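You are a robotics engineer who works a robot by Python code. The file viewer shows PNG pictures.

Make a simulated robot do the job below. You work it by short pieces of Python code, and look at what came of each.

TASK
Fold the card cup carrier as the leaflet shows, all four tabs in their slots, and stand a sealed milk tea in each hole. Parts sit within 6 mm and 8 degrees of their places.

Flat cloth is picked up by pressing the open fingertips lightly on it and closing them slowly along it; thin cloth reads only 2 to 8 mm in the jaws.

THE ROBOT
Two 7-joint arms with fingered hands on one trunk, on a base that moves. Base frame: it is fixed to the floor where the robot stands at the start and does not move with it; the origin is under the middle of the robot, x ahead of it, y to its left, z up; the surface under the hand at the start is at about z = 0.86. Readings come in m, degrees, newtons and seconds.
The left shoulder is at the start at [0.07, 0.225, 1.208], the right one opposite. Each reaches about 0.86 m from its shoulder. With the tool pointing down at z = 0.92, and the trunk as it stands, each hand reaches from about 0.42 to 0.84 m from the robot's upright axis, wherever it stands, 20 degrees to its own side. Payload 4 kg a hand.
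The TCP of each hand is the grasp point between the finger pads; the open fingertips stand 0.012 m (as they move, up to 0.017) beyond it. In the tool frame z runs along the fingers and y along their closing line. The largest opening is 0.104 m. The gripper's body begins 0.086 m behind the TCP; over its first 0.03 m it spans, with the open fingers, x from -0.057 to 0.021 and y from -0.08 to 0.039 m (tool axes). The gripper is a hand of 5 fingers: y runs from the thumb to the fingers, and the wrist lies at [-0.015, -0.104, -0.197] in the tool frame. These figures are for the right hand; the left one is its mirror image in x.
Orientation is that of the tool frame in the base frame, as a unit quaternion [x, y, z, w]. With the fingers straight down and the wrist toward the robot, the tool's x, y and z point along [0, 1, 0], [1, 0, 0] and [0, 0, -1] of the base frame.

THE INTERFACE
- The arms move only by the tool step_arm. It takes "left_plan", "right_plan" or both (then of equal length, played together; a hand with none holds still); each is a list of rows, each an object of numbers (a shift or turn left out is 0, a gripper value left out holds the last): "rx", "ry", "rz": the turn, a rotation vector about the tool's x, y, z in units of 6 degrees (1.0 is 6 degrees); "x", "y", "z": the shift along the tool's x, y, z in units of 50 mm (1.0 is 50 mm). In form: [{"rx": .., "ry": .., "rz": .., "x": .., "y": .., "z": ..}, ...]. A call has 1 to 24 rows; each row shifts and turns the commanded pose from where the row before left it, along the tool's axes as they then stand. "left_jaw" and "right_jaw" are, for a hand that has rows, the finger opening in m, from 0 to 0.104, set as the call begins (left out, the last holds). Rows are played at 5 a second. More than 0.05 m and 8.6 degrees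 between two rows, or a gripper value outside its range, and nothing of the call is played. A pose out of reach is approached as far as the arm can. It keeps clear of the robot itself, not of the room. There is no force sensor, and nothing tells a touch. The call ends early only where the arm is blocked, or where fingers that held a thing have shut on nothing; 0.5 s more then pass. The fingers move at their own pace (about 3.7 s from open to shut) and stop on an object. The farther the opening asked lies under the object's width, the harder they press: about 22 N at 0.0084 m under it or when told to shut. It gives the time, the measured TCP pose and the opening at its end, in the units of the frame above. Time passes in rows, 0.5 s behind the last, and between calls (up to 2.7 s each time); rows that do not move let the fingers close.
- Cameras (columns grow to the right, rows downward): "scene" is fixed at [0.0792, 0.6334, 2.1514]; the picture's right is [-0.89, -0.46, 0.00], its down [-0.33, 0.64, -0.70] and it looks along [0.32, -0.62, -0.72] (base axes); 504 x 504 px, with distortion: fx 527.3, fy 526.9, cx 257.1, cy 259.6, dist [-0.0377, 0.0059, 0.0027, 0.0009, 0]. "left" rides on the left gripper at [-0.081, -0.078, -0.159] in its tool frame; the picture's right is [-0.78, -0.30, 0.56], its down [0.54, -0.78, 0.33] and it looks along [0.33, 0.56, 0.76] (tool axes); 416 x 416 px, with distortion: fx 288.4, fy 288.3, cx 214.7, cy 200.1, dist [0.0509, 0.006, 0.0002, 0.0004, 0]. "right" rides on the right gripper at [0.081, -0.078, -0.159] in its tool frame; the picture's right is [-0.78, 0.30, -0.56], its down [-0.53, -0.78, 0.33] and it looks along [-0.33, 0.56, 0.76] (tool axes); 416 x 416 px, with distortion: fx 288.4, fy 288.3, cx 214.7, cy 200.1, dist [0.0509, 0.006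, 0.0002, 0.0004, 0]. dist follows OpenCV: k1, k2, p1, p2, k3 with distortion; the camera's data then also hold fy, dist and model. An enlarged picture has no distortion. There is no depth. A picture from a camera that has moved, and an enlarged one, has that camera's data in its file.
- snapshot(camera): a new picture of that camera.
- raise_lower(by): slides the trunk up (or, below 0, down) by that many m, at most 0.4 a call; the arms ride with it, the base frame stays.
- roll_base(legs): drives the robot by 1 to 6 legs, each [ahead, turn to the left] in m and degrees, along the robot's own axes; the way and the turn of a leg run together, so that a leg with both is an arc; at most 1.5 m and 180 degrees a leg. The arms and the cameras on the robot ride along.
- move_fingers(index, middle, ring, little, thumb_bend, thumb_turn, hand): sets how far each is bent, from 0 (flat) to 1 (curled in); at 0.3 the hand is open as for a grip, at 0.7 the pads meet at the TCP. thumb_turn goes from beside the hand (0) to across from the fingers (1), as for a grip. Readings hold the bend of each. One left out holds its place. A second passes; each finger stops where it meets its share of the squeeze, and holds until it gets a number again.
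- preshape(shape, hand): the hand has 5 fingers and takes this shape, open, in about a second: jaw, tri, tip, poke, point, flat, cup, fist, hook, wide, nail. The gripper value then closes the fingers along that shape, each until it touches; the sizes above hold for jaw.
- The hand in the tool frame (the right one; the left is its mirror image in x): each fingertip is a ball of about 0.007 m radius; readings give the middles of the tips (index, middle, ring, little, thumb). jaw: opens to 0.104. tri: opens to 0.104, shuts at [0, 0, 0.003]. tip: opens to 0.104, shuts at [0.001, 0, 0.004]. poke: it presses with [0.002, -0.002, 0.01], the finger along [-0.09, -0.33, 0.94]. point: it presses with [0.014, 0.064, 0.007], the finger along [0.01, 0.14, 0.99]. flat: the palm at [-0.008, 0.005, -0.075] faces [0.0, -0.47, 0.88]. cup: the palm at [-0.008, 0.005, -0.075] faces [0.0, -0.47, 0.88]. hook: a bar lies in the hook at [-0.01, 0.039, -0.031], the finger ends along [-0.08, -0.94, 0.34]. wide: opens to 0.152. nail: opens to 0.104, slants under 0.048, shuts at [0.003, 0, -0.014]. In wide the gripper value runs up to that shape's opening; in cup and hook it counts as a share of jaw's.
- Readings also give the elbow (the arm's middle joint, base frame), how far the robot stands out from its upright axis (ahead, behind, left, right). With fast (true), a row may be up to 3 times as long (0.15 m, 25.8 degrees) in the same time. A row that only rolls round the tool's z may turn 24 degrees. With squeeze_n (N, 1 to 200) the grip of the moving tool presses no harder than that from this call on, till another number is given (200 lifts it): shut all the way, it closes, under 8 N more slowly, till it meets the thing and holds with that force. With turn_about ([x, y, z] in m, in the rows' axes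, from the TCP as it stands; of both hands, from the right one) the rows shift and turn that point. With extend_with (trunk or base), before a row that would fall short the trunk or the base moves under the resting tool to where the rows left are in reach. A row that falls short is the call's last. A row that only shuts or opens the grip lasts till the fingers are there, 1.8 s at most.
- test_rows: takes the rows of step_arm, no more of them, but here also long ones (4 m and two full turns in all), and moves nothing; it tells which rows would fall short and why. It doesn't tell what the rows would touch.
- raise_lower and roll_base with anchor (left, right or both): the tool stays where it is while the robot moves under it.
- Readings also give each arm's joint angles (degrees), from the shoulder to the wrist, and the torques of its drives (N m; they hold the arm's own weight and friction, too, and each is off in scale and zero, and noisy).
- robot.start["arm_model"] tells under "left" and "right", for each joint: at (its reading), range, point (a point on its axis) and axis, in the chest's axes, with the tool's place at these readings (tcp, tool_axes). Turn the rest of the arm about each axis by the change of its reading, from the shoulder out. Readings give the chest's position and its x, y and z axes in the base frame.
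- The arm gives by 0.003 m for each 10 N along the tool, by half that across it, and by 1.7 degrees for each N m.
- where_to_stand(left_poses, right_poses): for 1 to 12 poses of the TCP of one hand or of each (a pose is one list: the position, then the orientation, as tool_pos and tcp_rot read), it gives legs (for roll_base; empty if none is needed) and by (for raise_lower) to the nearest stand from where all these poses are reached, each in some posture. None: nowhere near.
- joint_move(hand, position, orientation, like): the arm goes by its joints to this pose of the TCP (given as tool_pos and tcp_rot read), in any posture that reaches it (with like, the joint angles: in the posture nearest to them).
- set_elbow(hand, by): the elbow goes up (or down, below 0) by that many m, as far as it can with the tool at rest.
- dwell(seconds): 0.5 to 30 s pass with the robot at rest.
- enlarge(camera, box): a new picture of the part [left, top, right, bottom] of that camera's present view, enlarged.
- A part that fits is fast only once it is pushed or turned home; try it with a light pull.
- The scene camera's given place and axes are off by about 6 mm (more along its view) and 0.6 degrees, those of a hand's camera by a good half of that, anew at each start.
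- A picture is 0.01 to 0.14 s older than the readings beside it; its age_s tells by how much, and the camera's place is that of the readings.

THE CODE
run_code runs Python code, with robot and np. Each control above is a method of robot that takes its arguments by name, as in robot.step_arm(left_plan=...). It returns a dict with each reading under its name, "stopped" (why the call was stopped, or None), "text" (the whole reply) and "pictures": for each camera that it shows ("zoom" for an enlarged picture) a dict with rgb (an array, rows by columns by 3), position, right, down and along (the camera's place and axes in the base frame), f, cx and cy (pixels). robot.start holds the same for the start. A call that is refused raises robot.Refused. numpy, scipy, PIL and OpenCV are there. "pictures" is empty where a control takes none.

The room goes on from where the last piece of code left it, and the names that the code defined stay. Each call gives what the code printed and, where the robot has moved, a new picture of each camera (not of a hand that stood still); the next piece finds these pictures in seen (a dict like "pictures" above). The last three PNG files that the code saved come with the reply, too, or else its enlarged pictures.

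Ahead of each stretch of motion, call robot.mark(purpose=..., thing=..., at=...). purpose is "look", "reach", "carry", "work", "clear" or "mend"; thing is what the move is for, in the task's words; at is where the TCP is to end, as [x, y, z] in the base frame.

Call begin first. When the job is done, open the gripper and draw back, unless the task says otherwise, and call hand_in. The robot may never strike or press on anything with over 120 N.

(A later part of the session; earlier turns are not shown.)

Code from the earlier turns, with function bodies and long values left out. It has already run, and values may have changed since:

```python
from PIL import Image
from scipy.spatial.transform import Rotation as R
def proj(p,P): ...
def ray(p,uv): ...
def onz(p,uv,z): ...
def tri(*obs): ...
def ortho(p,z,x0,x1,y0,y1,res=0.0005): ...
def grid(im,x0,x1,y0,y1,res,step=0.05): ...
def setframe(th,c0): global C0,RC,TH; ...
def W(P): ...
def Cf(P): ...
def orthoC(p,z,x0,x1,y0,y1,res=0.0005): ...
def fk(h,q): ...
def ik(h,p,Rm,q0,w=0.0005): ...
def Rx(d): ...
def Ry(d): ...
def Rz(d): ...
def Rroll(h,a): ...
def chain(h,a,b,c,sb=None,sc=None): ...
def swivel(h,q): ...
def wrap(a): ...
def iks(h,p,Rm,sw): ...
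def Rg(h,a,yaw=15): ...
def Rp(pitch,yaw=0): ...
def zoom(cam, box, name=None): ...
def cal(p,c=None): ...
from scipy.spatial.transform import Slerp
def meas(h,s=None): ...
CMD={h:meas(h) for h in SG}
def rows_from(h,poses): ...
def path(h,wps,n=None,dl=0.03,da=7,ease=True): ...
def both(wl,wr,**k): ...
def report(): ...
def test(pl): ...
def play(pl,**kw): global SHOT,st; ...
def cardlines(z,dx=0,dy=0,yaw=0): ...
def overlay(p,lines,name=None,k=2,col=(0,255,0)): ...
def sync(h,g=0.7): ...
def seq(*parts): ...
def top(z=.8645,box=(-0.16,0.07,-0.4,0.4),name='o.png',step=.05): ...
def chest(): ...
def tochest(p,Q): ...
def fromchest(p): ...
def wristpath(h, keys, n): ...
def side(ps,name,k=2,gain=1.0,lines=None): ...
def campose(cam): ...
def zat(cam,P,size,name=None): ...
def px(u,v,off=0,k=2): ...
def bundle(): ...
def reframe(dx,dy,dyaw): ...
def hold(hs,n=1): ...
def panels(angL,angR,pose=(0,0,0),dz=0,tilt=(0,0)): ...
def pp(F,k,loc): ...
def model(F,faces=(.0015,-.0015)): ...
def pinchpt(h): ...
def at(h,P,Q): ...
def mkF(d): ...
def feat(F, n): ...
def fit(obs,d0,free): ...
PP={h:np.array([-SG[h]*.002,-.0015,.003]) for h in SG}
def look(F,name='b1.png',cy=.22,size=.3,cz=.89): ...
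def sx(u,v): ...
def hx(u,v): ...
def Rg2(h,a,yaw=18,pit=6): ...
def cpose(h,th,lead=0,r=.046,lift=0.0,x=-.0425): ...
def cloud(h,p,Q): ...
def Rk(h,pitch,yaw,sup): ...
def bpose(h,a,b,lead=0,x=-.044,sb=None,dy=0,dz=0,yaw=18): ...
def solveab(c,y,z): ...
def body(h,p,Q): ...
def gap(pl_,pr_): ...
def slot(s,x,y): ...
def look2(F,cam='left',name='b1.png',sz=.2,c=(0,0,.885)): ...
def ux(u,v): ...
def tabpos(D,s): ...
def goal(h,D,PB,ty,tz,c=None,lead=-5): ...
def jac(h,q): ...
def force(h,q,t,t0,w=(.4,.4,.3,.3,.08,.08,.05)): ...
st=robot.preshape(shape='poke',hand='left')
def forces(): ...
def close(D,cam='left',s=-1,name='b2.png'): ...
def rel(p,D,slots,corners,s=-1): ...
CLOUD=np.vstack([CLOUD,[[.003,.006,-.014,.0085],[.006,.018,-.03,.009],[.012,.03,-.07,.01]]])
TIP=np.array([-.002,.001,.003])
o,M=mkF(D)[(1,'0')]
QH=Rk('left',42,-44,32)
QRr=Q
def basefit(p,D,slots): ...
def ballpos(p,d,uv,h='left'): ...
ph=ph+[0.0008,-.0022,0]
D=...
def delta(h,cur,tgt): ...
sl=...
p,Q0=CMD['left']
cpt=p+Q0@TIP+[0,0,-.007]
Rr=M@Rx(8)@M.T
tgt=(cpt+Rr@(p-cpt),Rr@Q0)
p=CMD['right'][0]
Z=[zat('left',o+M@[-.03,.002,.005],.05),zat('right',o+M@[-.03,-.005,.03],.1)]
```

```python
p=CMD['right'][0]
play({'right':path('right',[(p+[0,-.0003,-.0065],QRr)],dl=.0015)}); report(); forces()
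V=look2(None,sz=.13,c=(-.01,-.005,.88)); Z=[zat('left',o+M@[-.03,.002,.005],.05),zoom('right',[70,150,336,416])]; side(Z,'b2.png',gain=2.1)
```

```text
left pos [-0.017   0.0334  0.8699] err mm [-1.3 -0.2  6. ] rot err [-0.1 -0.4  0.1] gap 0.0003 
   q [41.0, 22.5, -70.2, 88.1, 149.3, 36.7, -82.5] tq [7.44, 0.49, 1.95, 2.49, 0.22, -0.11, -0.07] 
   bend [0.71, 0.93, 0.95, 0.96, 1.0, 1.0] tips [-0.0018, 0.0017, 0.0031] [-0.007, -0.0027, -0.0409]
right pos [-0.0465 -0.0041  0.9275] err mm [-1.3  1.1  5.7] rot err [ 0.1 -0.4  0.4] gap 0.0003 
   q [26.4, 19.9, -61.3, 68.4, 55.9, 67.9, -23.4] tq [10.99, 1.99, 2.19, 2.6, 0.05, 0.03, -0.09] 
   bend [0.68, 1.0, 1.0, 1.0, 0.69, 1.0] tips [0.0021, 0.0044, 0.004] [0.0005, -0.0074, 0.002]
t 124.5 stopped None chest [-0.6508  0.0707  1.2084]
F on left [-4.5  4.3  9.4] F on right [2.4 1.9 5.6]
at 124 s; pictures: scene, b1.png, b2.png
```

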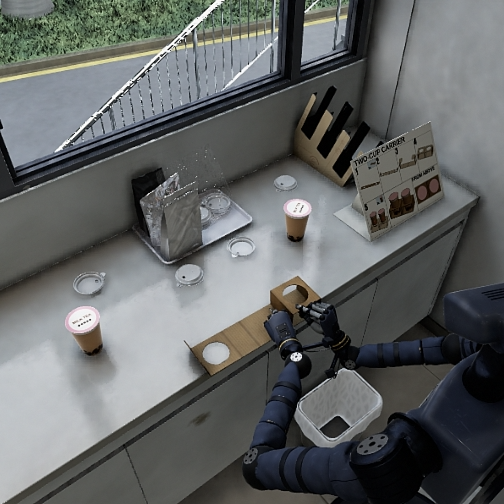

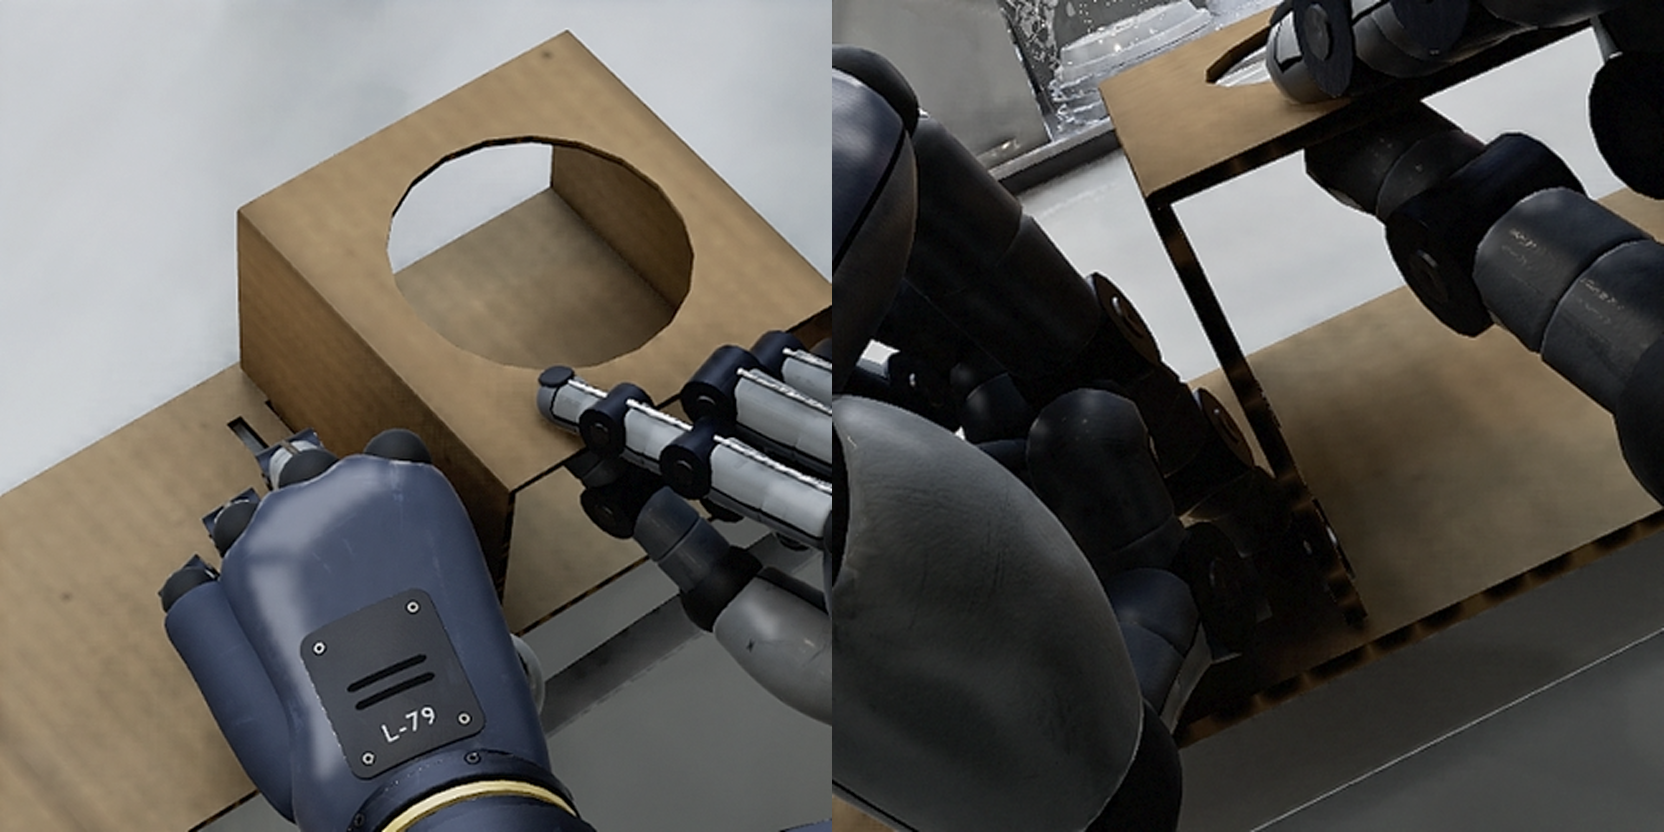

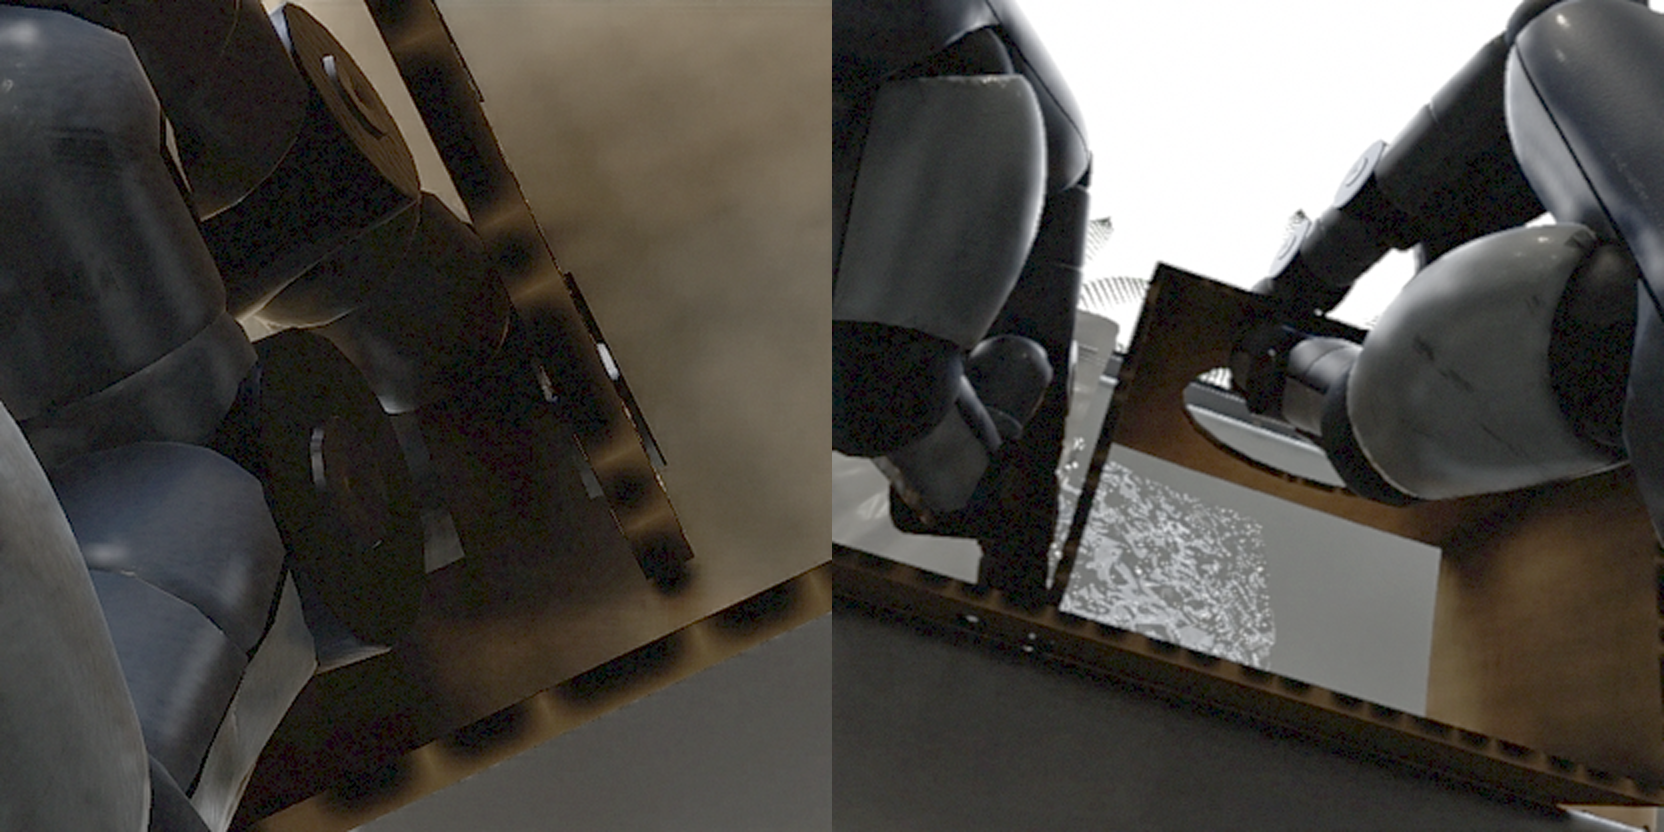

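```python
sl=[(slot(1,-.041,.004),hx(465,557)),(slot(-1,-.041,.004),hx(590,499)),(slot(-1,-.041,.0085),hx(667,463)),(slot(-1,-.015,.0085),hx(573,272)),(slot(-1,.015,.0085),hx(485,101))]
rel(Z[0],D,sl,[hx(646,580),hx(694,557),hx(367,0)]);
```

```text
base [ 0.0013  0.0265 -2.8978  0.0018] res 1.8 corners (y,z) mm [[4.78, 2.87], [7.55, 2.94], [3.84, 38.68]]
at 124 s; pictures: none, as the robot has not moved
```

```python
p=CMD['right'][0]
play(both([(ph+[0,.0008,0],QH)],[(p+[0,-.0005,-.001],QRr)],dl=.0015,da=2.5)); report(); forces()
V=look2(None,sz=.13,c=(-.01,-.005,.88)); Z=[zat('left',o+M@[-.03,.002,.005],.05),zoom('right',[70,150,336,416])]; side(Z,'b2.png',gain=2.1)
```

```text
left pos [-0.0168  0.0336  0.8683] err mm [-1.1 -1.9  4.8] rot err [-0.2 -0.5 -0.4] gap 0.0003 
   q [36.6, 22.2, -65.0, 86.5, 142.3, 30.3, -73.3] tq [6.48, 3.96, 2.04, 1.15, 0.17, 0.29, -0.16] 
   bend [0.71, 0.93, 0.95, 0.96, 1.0, 1.0] tips [-0.0018, 0.0017, 0.0031] [-0.007, -0.0027, -0.0409]
right pos [-0.0467 -0.0027  0.9257] err mm [-1.5  3.   4.9] rot err [ 0.  -0.5  0.1] gap 0.0003 
   q [26.4, 19.8, -61.3, 68.2, 55.8, 68.0, -23.3] tq [10.86, 2.0, 2.26, 2.28, 0.11, 0.05, -0.11] 
   bend [0.68, 1.0, 1.0, 1.0, 0.69, 1.0] tips [0.0021, 0.0044, 0.004] [-0.0005, -0.0067, 0.0015]
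t 125.8 stopped None chest [-0.6512  0.0707  1.2084]
F on left [-1.  -0.6  9.3] F on right [2.5 2.2 5.8]
at 126 s; pictures: scene, left, b1.png, b2.png
```

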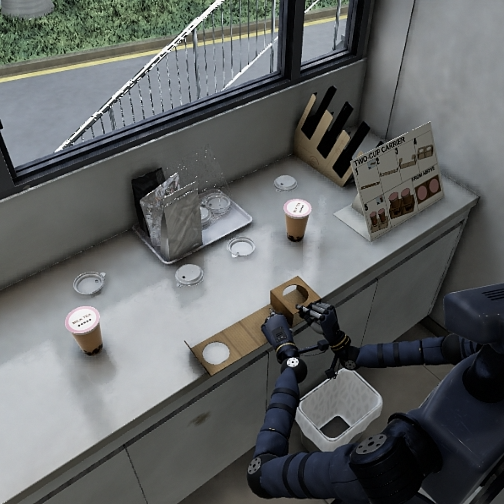

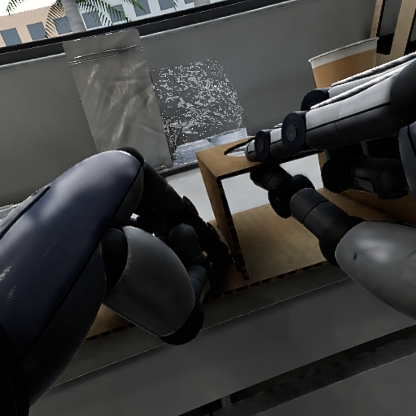

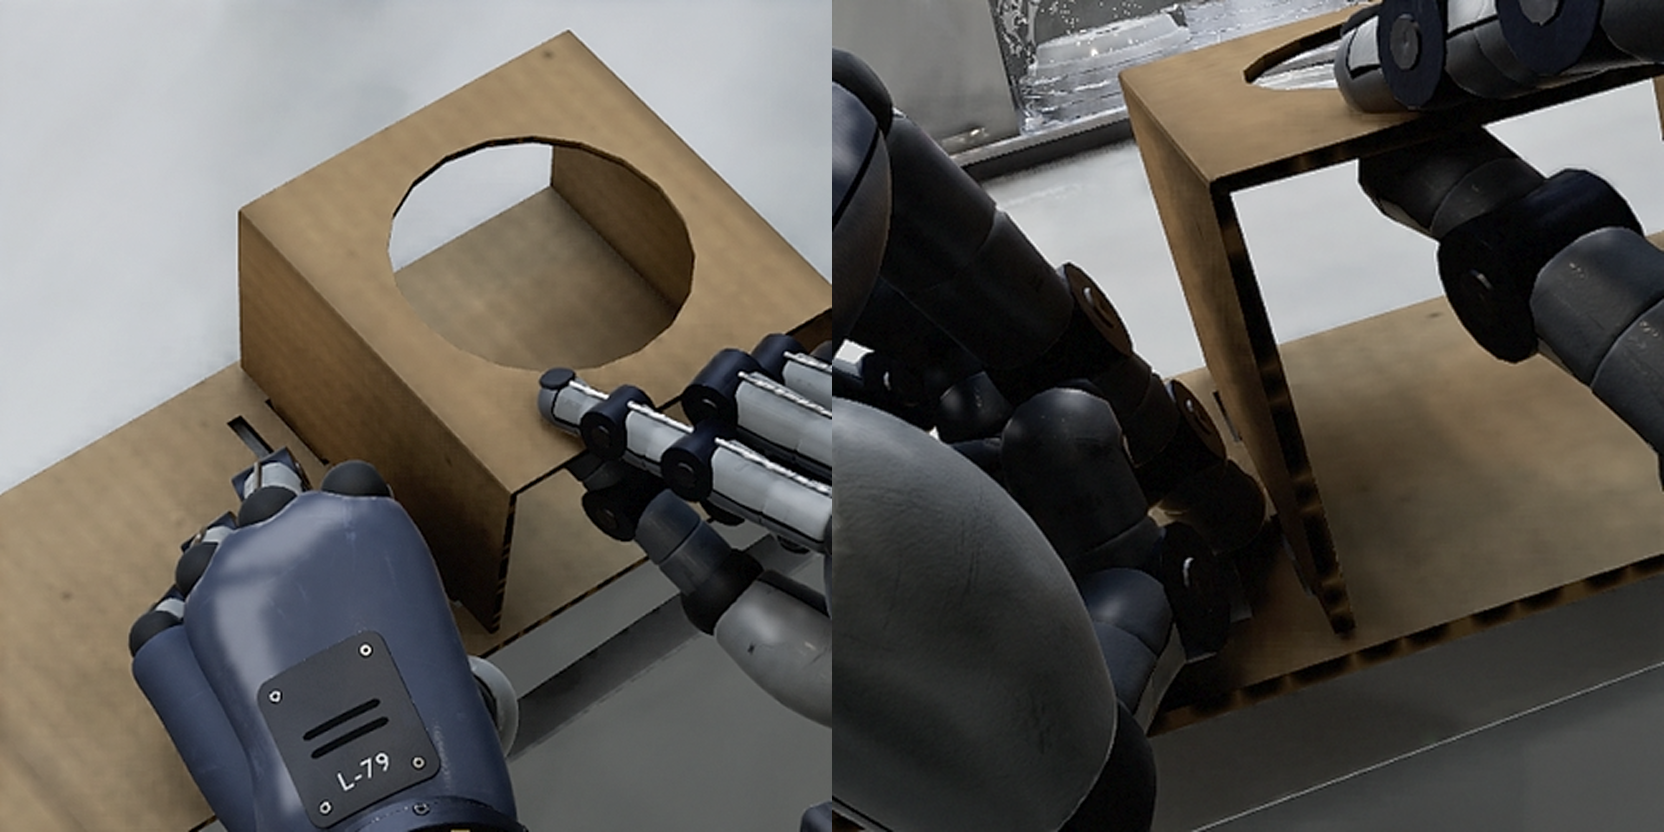

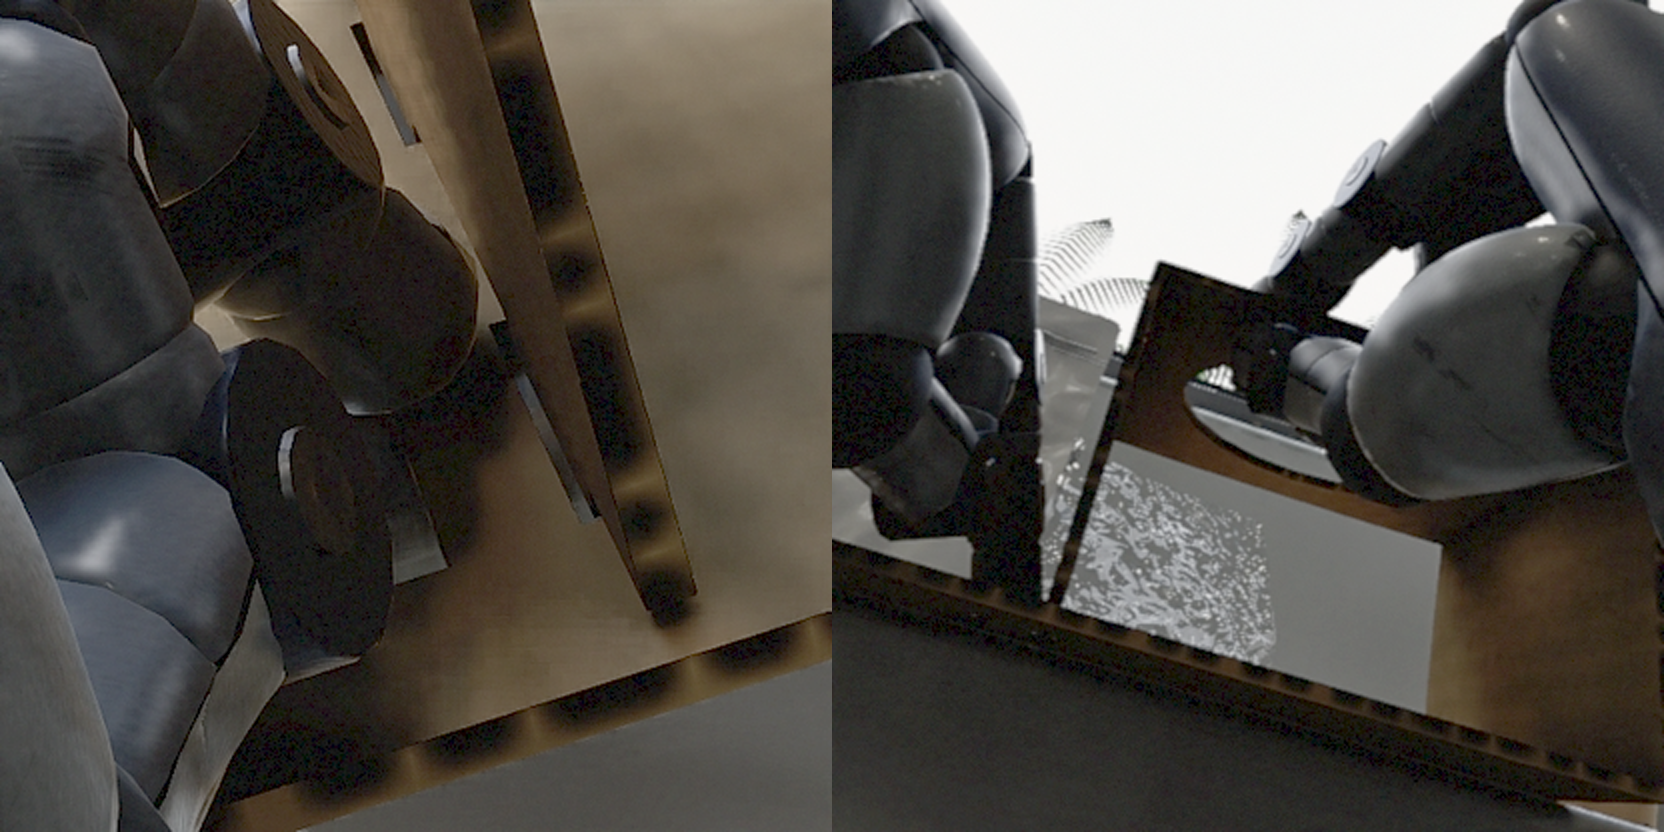

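```python
sl=[(slot(1,-.041,.004),hx(450,567)),(slot(-1,-.041,.004),hx(581,524)),(slot(-1,-.015,.004),hx(488,326)),(slot(-1,.015,.004),hx(405,147)),(slot(-1,.041,.004),hx(350,26))]
rel(Z[0],D,sl,[hx(646,611),hx(697,594),hx(471,0)]);
p=CMD['right'][0]; Z0=Z[0]
play({'right':path('right',[(p+[0,.001,.0065],QRr)],dl=.002)}); report(); forces()
Z=[Z0,zat('left',o+M@[-.03,.002,.005],.05)]; side(Z,'b2.png',gain=2.1)
```

```text
base [-0.0006  0.0283 -2.7921  0.003 ] res 3.0 corners (y,z) mm [[4.77, 2.65], [7.55, 2.68], [4.13, 37.63]]
left pos [-0.0155  0.034   0.8685] err mm [ 0.1 -1.5  5. ] rot err [-0.2 -0.5 -0.4] gap 0.0003 
   q [36.7, 22.2, -65.0, 86.5, 142.3, 30.3, -73.3] tq [6.4, 3.76, 1.47, 1.07, 0.5, 0.36, -0.24] 
   bend [0.71, 0.93, 0.95, 0.96, 1.0, 1.0] tips [-0.0006, -0.0005, 0.0034] [-0.007, -0.0027, -0.0409]
right pos [-0.0455 -0.0031  0.9276] err mm [-0.3  1.6  0.3] rot err [-0.1  0.   0.1] gap 0.0003 
   q [26.2, 20.1, -61.0, 69.2, 56.2, 67.1, -24.0] tq [13.88, 0.91, 3.09, 4.75, -0.44, 0.99, 0.02] 
   bend [0.7, 1.0, 1.0, 1.0, 0.69, 1.0] tips [0.0018, 0.0034, 0.0037] [0.0001, -0.0079, 0.0017]
t 126.9 stopped None chest [-0.6515  0.071   1.2092]
F on left [-1.9  0.2 11. ] F on right [3.3 1.4 0. ]
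at 127 s; pictures: scene, b2.png
```

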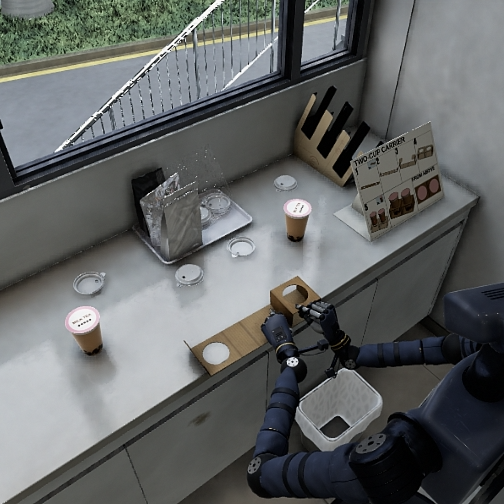

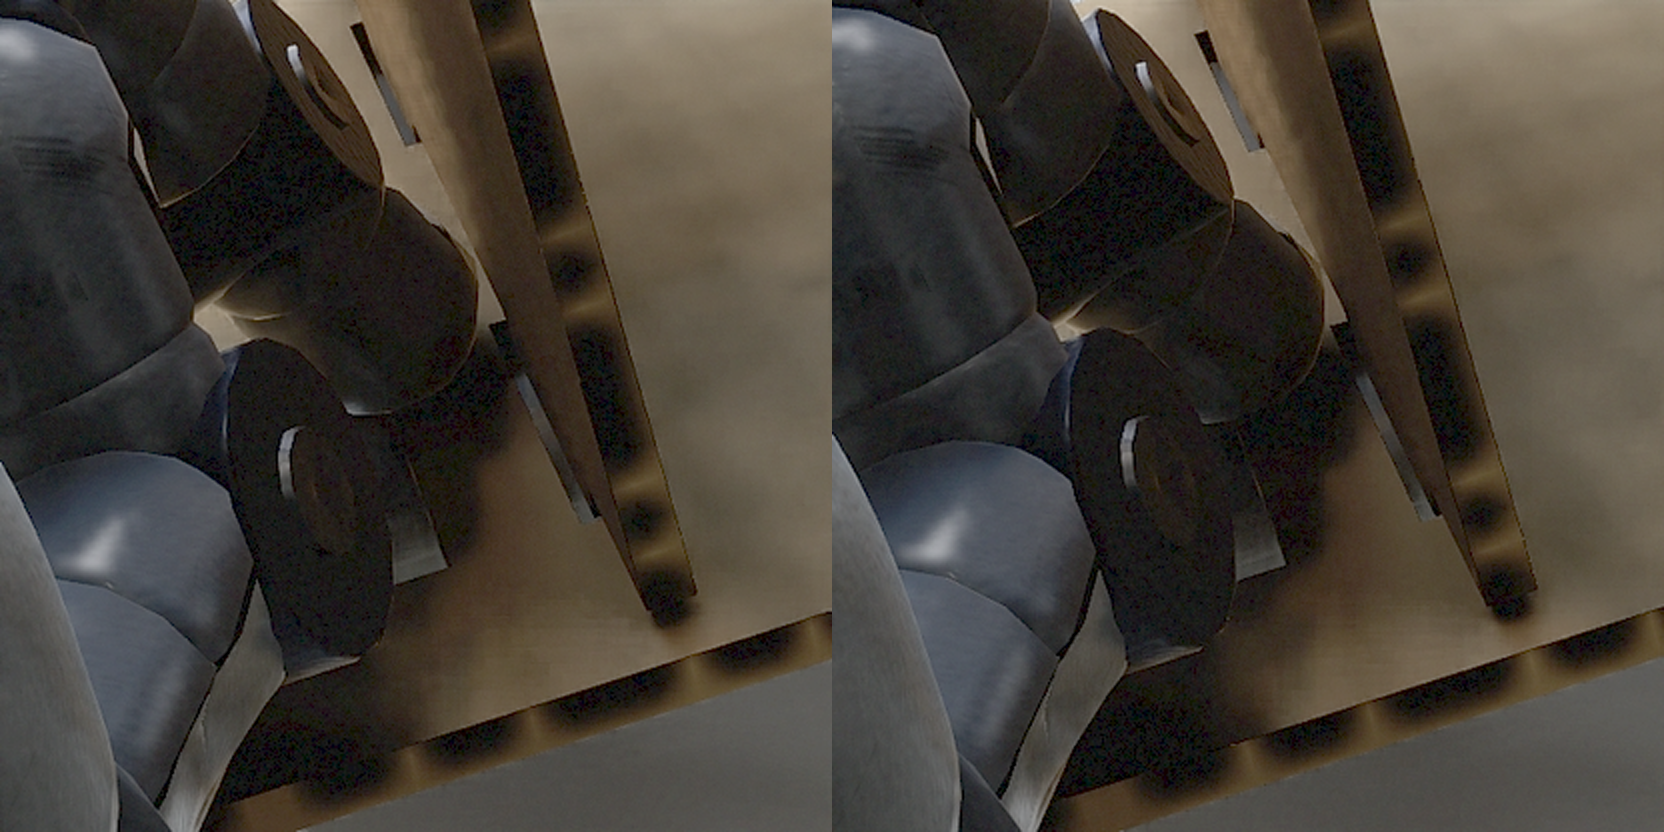

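```python
def Fleft(th,yaw=0.0): return mkF(dict(D,aL=0,bL=0,cL=th,x=0.003,yaw=yaw))
def pushpose(th,Q,x=-.008,F=None):
    F=F or Fleft(th); rho=.054-.007*np.radians(th-74)
    return (pp(F,(1,'C'),[x,rho,-.0084])-Q@TIP,Q)
def panelgap(th,pose):
    o_,M_=Fleft(th)[(1,'C')]; c=(cloud('left',*pose)-o_)@M_
    d=np.linalg.norm(np.c_[np.maximum(np.abs(c[:,0])-.055,0),np.maximum(np.abs(c[:,1]-.033)-.033,0),np.maximum(np.abs(c[:,2])-.0015,0)],axis=1)-CLOUD[:,3]
    return d.min().round(3)
for pitch,yaw,sup in [(42,-15,35),(42,-22,30),(45,-10,20),(45,-20,35),(48,-15,40),(45,0,25)]:
    Q_=Rk('left',pitch,yaw,sup)
    print(pitch,yaw,sup,[panelgap(t,pushpose(t,Q_)) for t in (74,90,120,168)],(cloud('left',*pushpose(168,Q_))[:,2]-CLOUD[:,3]-.863).min().round(3),*[iks('left',*tochest(*pushpose(t,Q_)),45)[0][3:].round(0) for t in (74,168)])
o,M=mkF(dict(D,x=.003,yaw=0))[(1,'0')]
PP['left']=np.array([-.002,-.004,.003]); PBL=np.array([-.0445,.083,.003])
TIPR=TIP*[-1,1,1]
for pitch,yaw,sup in [(42,15,32),(42,25,32),(35,25,30),(35,35,35),(30,30,30)]:
    Q_=Rk('right',pitch,yaw,sup); p_=o+M@[.005,-.012,.063+.0015+.007]-Q_@TIPR
    gl=[gap(at('left',pp(mkF(dict(D,x=.003,yaw=0,aL=a_,bL=b_)),(1,'B'),PBL),Rg2('left',a_+b_,18,4)),(p_,Q_))[0] for a_,b_ in [(3,60),(5,85),(30,87),(55,88),(75,90),(90,90)]]
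    print(pitch,yaw,sup,gl,'cam',((p_+Q_@[.081,-.078,-.159]-o)@M).round(3),(cloud('right',p_,Q_)[:,2]-CLOUD[:,3]-.9265).round(3).min(),*[iks('right',*tochest(p_,Q_),sw)[0][3:].round(0) for sw in (40,60)])
```

```text
42 -15 35 [np.float64(-0.001), np.float64(-0.003), np.float64(-0.002), np.float64(0.013)] 0.017 [103. 156.  37. -93.] [ 99. 143.  43. -81.]
42 -22 30 [np.float64(-0.006), np.float64(-0.006), np.float64(0.0), np.float64(0.013)] 0.016 [ 101.  172.   23. -113.] [ 98. 150.  28. -92.]
45 -10 20 [np.float64(-0.003), np.float64(-0.005), np.float64(-0.004), np.float64(0.011)] 0.016 [ 103.  161.   34. -109.] [100. 146.  39. -95.]
45 -20 35 [np.float64(-0.001), np.float64(-0.002), np.float64(0.001), np.float64(0.014)] 0.021 [ 103.  169.   34. -107.] [100. 154.  38. -92.]
48 -15 40 [np.float64(-0.0), np.float64(0.002), np.float64(0.003), np.float64(0.015)] 0.022 [105. 165.  48. -98.] [101. 154.  52. -87.]
45 0 25 [np.float64(-0.004), np.float64(-0.0), np.float64(-0.0), np.float64(0.011)] 0.018 [104. 148.  52. -93.] [ 99. 140.  58. -85.]
42 15 32 [np.float64(0.033), np.float64(0.039), np.float64(0.012), np.float64(0.026), np.float64(0.028), np.float64(0.017)] cam [-0.156  0.058  0.161] 0.007 [ 96. 144.  60. -86.] [ 96. 150.  68. -72.]
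42 25 32 [np.float64(0.056), np.float64(0.048), np.float64(0.046), np.float64(0.046), np.float64(0.035), np.float64(0.023)] cam [-0.165  0.029  0.161] 0.007 [ 97. 151.  47. -93.] [ 97. 152.  54. -76.]
35 25 30 [np.float64(0.038), np.float64(0.037), np.float64(0.026), np.float64(0.032), np.float64(0.035), np.float64(0.021)] cam [-0.176  0.023  0.141] -0.003 [ 95. 137.  40. -82.] [ 95. 139.  50. -66.]
35 35 35 [np.float64(0.059), np.float64(0.062), np.float64(0.042), np.float64(0.058), np.float64(0.042), np.float64(0.028)] cam [-0.176 -0.004  0.149] -0.002 [ 95. 147.  29. -87.] [ 95. 142.  38. -65.]
30 30 30 [np.float64(0.037), np.float64(0.047), np.float64(0.02), np.float64(0.04), np.float64(0.04), np.float64(0.024)] cam [-0.183  0.004  0.127] -0.015 [ 92. 127.  30. -71.] [ 92. 128.  42. -55.]
at 127 s; pictures: none, as the robot has not moved
```

```python
QL=Rk('left',40,-14,36)
print([panelgap(t,pushpose(t,QL,-.035)) for t in (74,90,120,168)])
pre=pushpose(74,QL,-.035); pre=(pre[0]+[0,.02,-.002],QL); print(pre[0],iks('left',*tochest(*pre),45)[0].round(0))
robot.mark(purpose='reach',thing='left end panel of the card cup carrier',at=list(W(pre[0])))
p,Q0=CMD['left']; Sl=Slerp([0,1],R.from_matrix([Q0,QL]))
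wl=path('left',[(p+[0,.002,.010],Q0)],n=2,ease=False)
keep=CMD['left']; CMD['left']=wl[-1]
wl+=path('left',[(p+[-.012,.03,.025],Sl(.08).as_matrix()),([-.085,.27,.91],Sl(.8).as_matrix()),([-.082,.345,.912],Sl(.97).as_matrix()),(pre[0]+[-.012,.004,0],QL)],dl=.028,da=6); CMD['left']=keep
pr=CMD['right'][0]; c=pinchpt('right'); Rr=Rz(3.2)
tr=(c+Rr@(pr-c)+[-.0015,0,-.0008],Rr@QRr); n=len(wl)
wr=[(pr+[0,0,-.0008],QRr)]*3+path('right',[tr],n=6); wr+=[tr]*(n-len(wr))
r=test({'left':wl,'right':wr})
if 'every row is in reach' in r:
    play({'left':wl,'right':wr}); report()
    D.update(aR=89,bR=90,cR=91,yaw=0,x=.002,y=.027); V=[zat('scene',[0,.26,.89],.25),zat('scene',[0,.02,.89],.25)]; side(V,'b1.png',k=1.6,gain=1.2,lines=model(mkF(D),(.0015,)))
```

```text
[np.float64(-0.001), np.float64(0.003), np.float64(0.01), np.float64(0.013)]
[-0.0352  0.3579  0.9099] [  4.  35. -17. 107. 151.  35. -89.]
every row is in reach
left fingertips at the last pose, as now bent (base frame): [[0.563, 0.024, 0.908], [0.532, 0.056, 0.933], [0.528, 0.073, 0.929], [0.525, 0.087, 0.928], [0.533, 0.04, 0.937]]
right fingertips at the last pose, as now bent (base frame): [[0.42, -0.307, 0.931], [0.357, -0.314, 0.919], [0.35, -0.331, 0.916], [0.344, -0.342, 0.913], [0.419, -0.308, 0.919]]
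left pos [-0.0473  0.3634  0.9087] err mm [-0.1  1.5 -1.2] rot err [ 0.2  0.1 -0.2] gap 0.0003 
   q [19.7, 57.4, -48.6, 109.3, 144.0, 49.3, -56.3] tq [7.4, 11.84, 5.02, 4.24, -1.07, 0.17, 0.01] 
   bend [0.71, 0.93, 0.95, 0.96, 1.0, 1.0] tips [-0.0032, -0.0008, 0.0034] [-0.007, -0.0027, -0.0409]
right pos [-0.0464 -0.0059  0.9285] err mm [ 0.2 -1.1  2. ] rot err [ 0.1 -0.1 -0.4] gap 0.0003 
   q [26.9, 21.4, -62.0, 69.3, 55.4, 67.0, -20.8] tq [14.92, 1.2, 3.14, 3.88, -0.24, 0.72, 0.07] 
   bend [0.7, 1.0, 1.0, 1.0, 0.68, 1.0] tips [0.0018, 0.0034, 0.0037] [0.0001, -0.0079, 0.0017]
t 130.9 stopped None chest [-0.6488  0.0697  1.2083]
at 131 s; pictures: scene, right, left, b1.png
```

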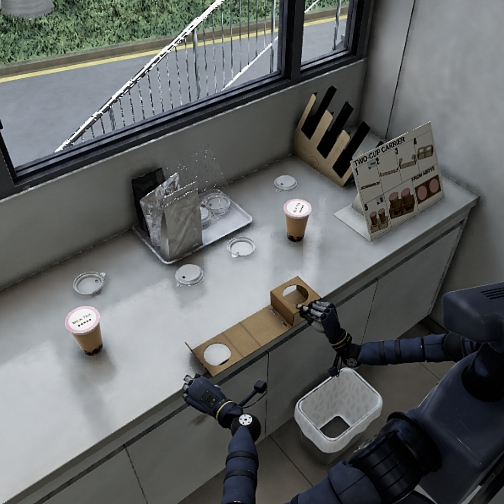

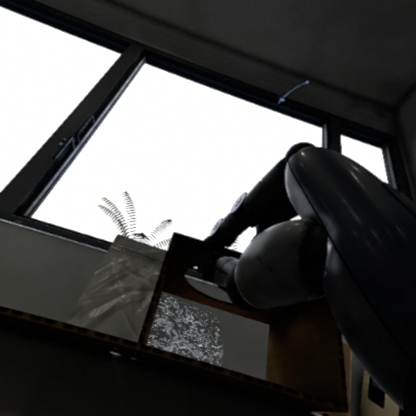

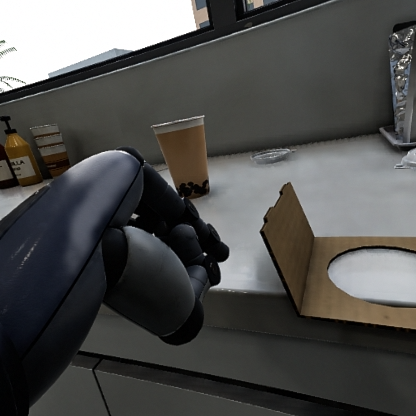

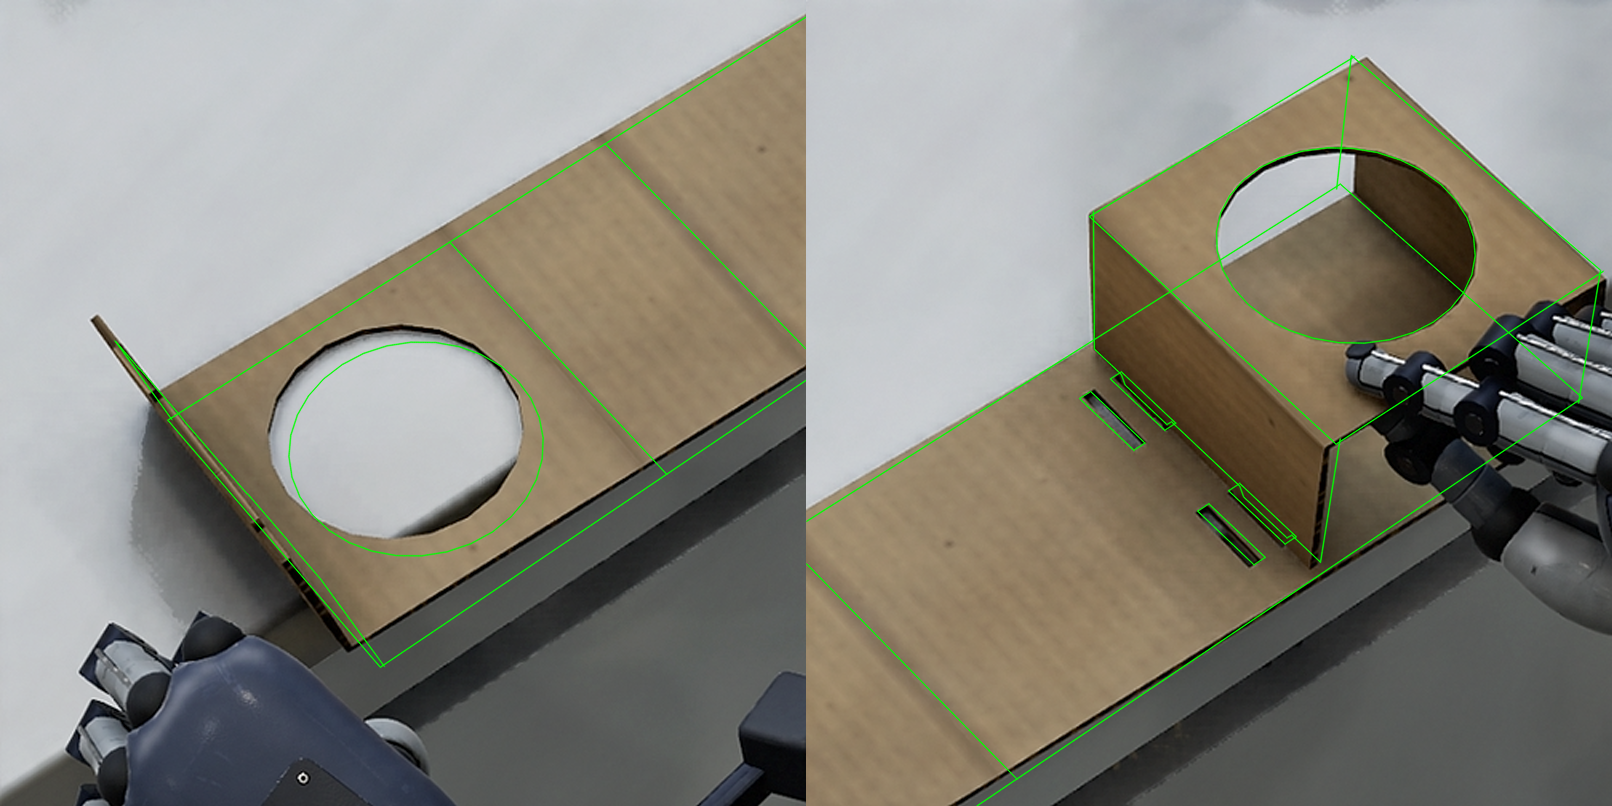

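```python
a,b=V
D=fit([(a,'LCFi',sx(97,315)),(a,'LBNo',sx(349,651)),(a,'LBFi',sx(160,390)),(b,slot(1,.041,.0085),sx(1083,396)),(b,slot(1,-.041,.0085),sx(1249,566)),(b,'RCFo',sx(1093,348)),(b,'RCNo',sx(1310,568)),(b,'RBFo',sx(1089,214)),(b,'RBNo',sx(1325,446)),(b,'RAFo',sx(1366,57)),(b,'R0Fi',sx(1353,191))],D,['aR','bR','cR','cL','x','y','yaw'])
sync('left',.7)
piv=pinchpt('right'); Dst=dict(D)
def Dyaw(yaw):
    c=piv[:2]+(Rz(yaw-Dst['yaw'])[:2,:2]@(np.array([Dst['x'],Dst['y']])-piv[:2])); return dict(Dst,x=c[0],y=c[1],yaw=yaw)
def pushp(th,yaw=None):
    yaw=np.interp(th,[95,140],[Dst['yaw'],0.0]) if yaw is None else yaw
    return pushpose(th,QL,-.033,mkF(dict(Dyaw(yaw),cL=th)))
robot.mark(purpose='work',thing='left end panel of the card cup carrier',at=list(W(pushp(168)[0])))
p0=pushp(74)
play({'left':path('left',[(p0[0]+[0,.008,-.002],QL)]+[pushp(t) for t in np.linspace(74,160,16)],dl=.007)}); report()
D=dict(Dyaw(0),cL=160)
def lookL(D,name='b1.png'):
    V=[zat('scene',[0,.28,.88],.22),zat('left',[-.03,.28,.875],.16)]
    ims=[overlay(dict(p,rgb=(255*(p['rgb']/255.)**(1/1.4)).astype(np.uint8)),model(mkF(D),(-.0015,)),k=832/p['rgb'].shape[0]) for p in V]
    Image.fromarray(np.hstack(ims)).save(name); return V
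V=lookL(D)
```

```text
{'aL': 0.0, 'bL': 0.0, 'cL': 73.0, 'aR': 91.1, 'bR': 87.7, 'cR': 93.6, 'x': 0.0017, 'y': 0.0267, 'yaw': -2.3, 'dz': 0.0, 'tx': 0.0, 'ty': 0.0}
res [-0.1 -0.2  1.2  0.6 -1.3  0.2  0.5 -0.6  0.7  0.2  0.9  0.8 -0.2  0.5 -1.3 -1.7 -1.5  0.3  1.9 -0.5 -0.7  0.1]
left pos [-0.0366  0.2763  0.8856] err mm [-0.9 -1.4  0.5] rot err [ 0.2  0.1 -0.2] gap 0.0003 
   q [22.9, 43.0, -53.3, 105.4, 140.2, 56.0, -63.0] tq [7.6, 7.03, 3.97, 4.66, -0.89, -0.12, -0.01] 
   bend [0.71, 0.93, 0.95, 0.96, 1.0, 1.0] tips [-0.0028, -0.0008, 0.0021] [-0.0068, -0.0039, -0.0412]
right pos [-0.0466 -0.0061  0.9284] err mm [-0.1 -1.3  1.9] rot err [ 0.1 -0.1  0.2] gap 0.0003 
   q [27.1, 21.6, -62.2, 69.2, 55.2, 67.0, -20.1] tq [15.19, -0.01, 2.75, 4.26, -0.39, 0.57, 0.02] 
   bend [0.7, 1.0, 1.0, 1.0, 0.68, 1.0] tips [0.0018, 0.0034, 0.0037] [0.0001, -0.0079, 0.0017]
t 135.3 stopped None chest [-0.6491  0.0695  1.2083]
at 135 s; pictures: scene, left, b1.png
```

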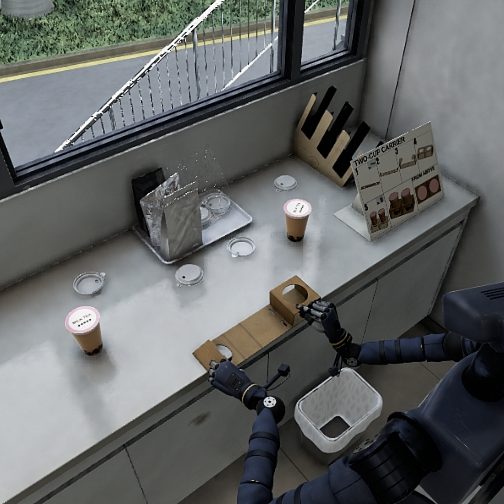

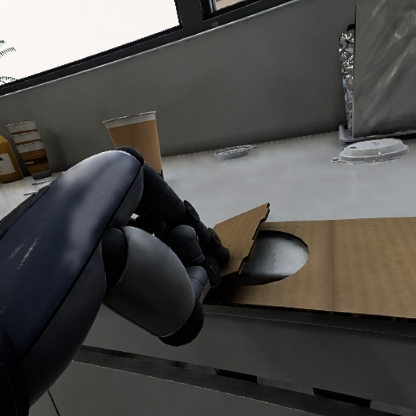

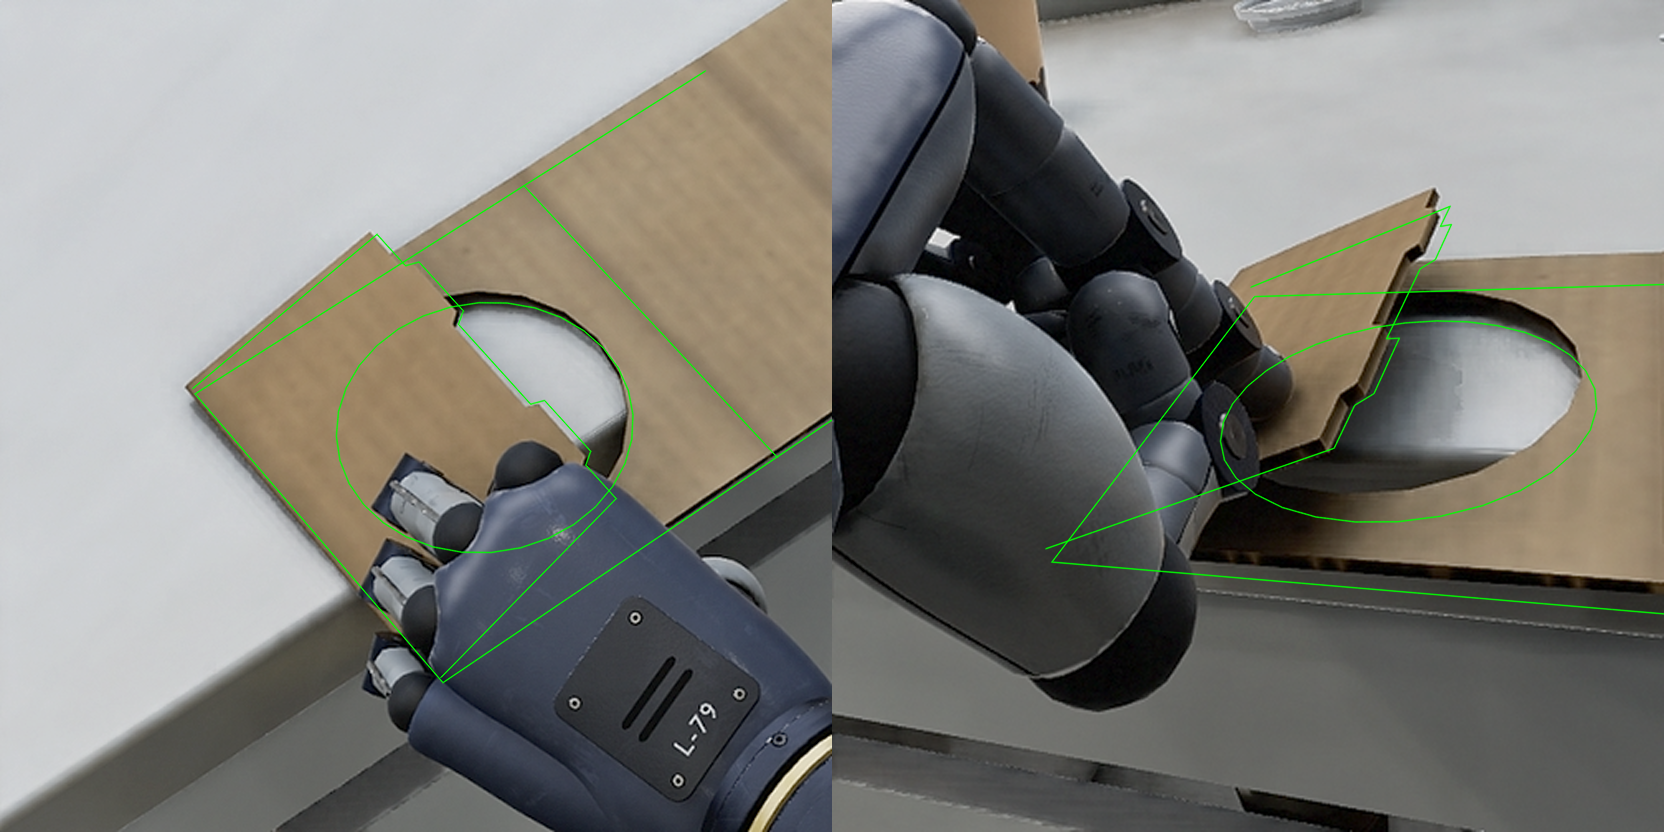

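```python
TL0=np.array(st['left_joint torques'])
play({'left':path('left',[pushp(165),pushp(170)],dl=.003)}); report(); forces()
D['cL']=169; V=lookL(D)
```

```text
left pos [-0.0365  0.2756  0.8797] err mm [-0.8  0.   1.8] rot err [ 0.2  0.1 -0.2] gap 0.0003 
   q [22.7, 42.4, -53.5, 104.5, 139.2, 55.7, -62.3] tq [7.52, 6.51, 4.03, 4.27, -1.09, 0.06, 0.02] 
   bend [0.71, 0.93, 0.95, 0.96, 1.0, 1.0] tips [-0.0031, -0.0014, 0.0031] [-0.0061, -0.003, -0.0408]
right pos [-0.0467 -0.006   0.9285] err mm [-0.1 -1.2  2. ] rot err [ 0.  -0.   0.2] gap 0.0003 
   q [27.1, 21.6, -62.2, 69.2, 55.2, 67.0, -20.2] tq [14.75, 0.76, 3.16, 4.48, -0.35, 0.68, 0.0] 
   bend [0.7, 1.0, 1.0, 1.0, 0.68, 1.0] tips [0.0018, 0.0034, 0.0037] [0.0001, -0.0079, 0.0017]
t 136.4 stopped None chest [-0.6492  0.0695  1.2083]
F on left [ 0.1 -0.6 -0.5] F on right [0.8 0.4 0.1]
at 136 s; pictures: scene, left, b1.png
```

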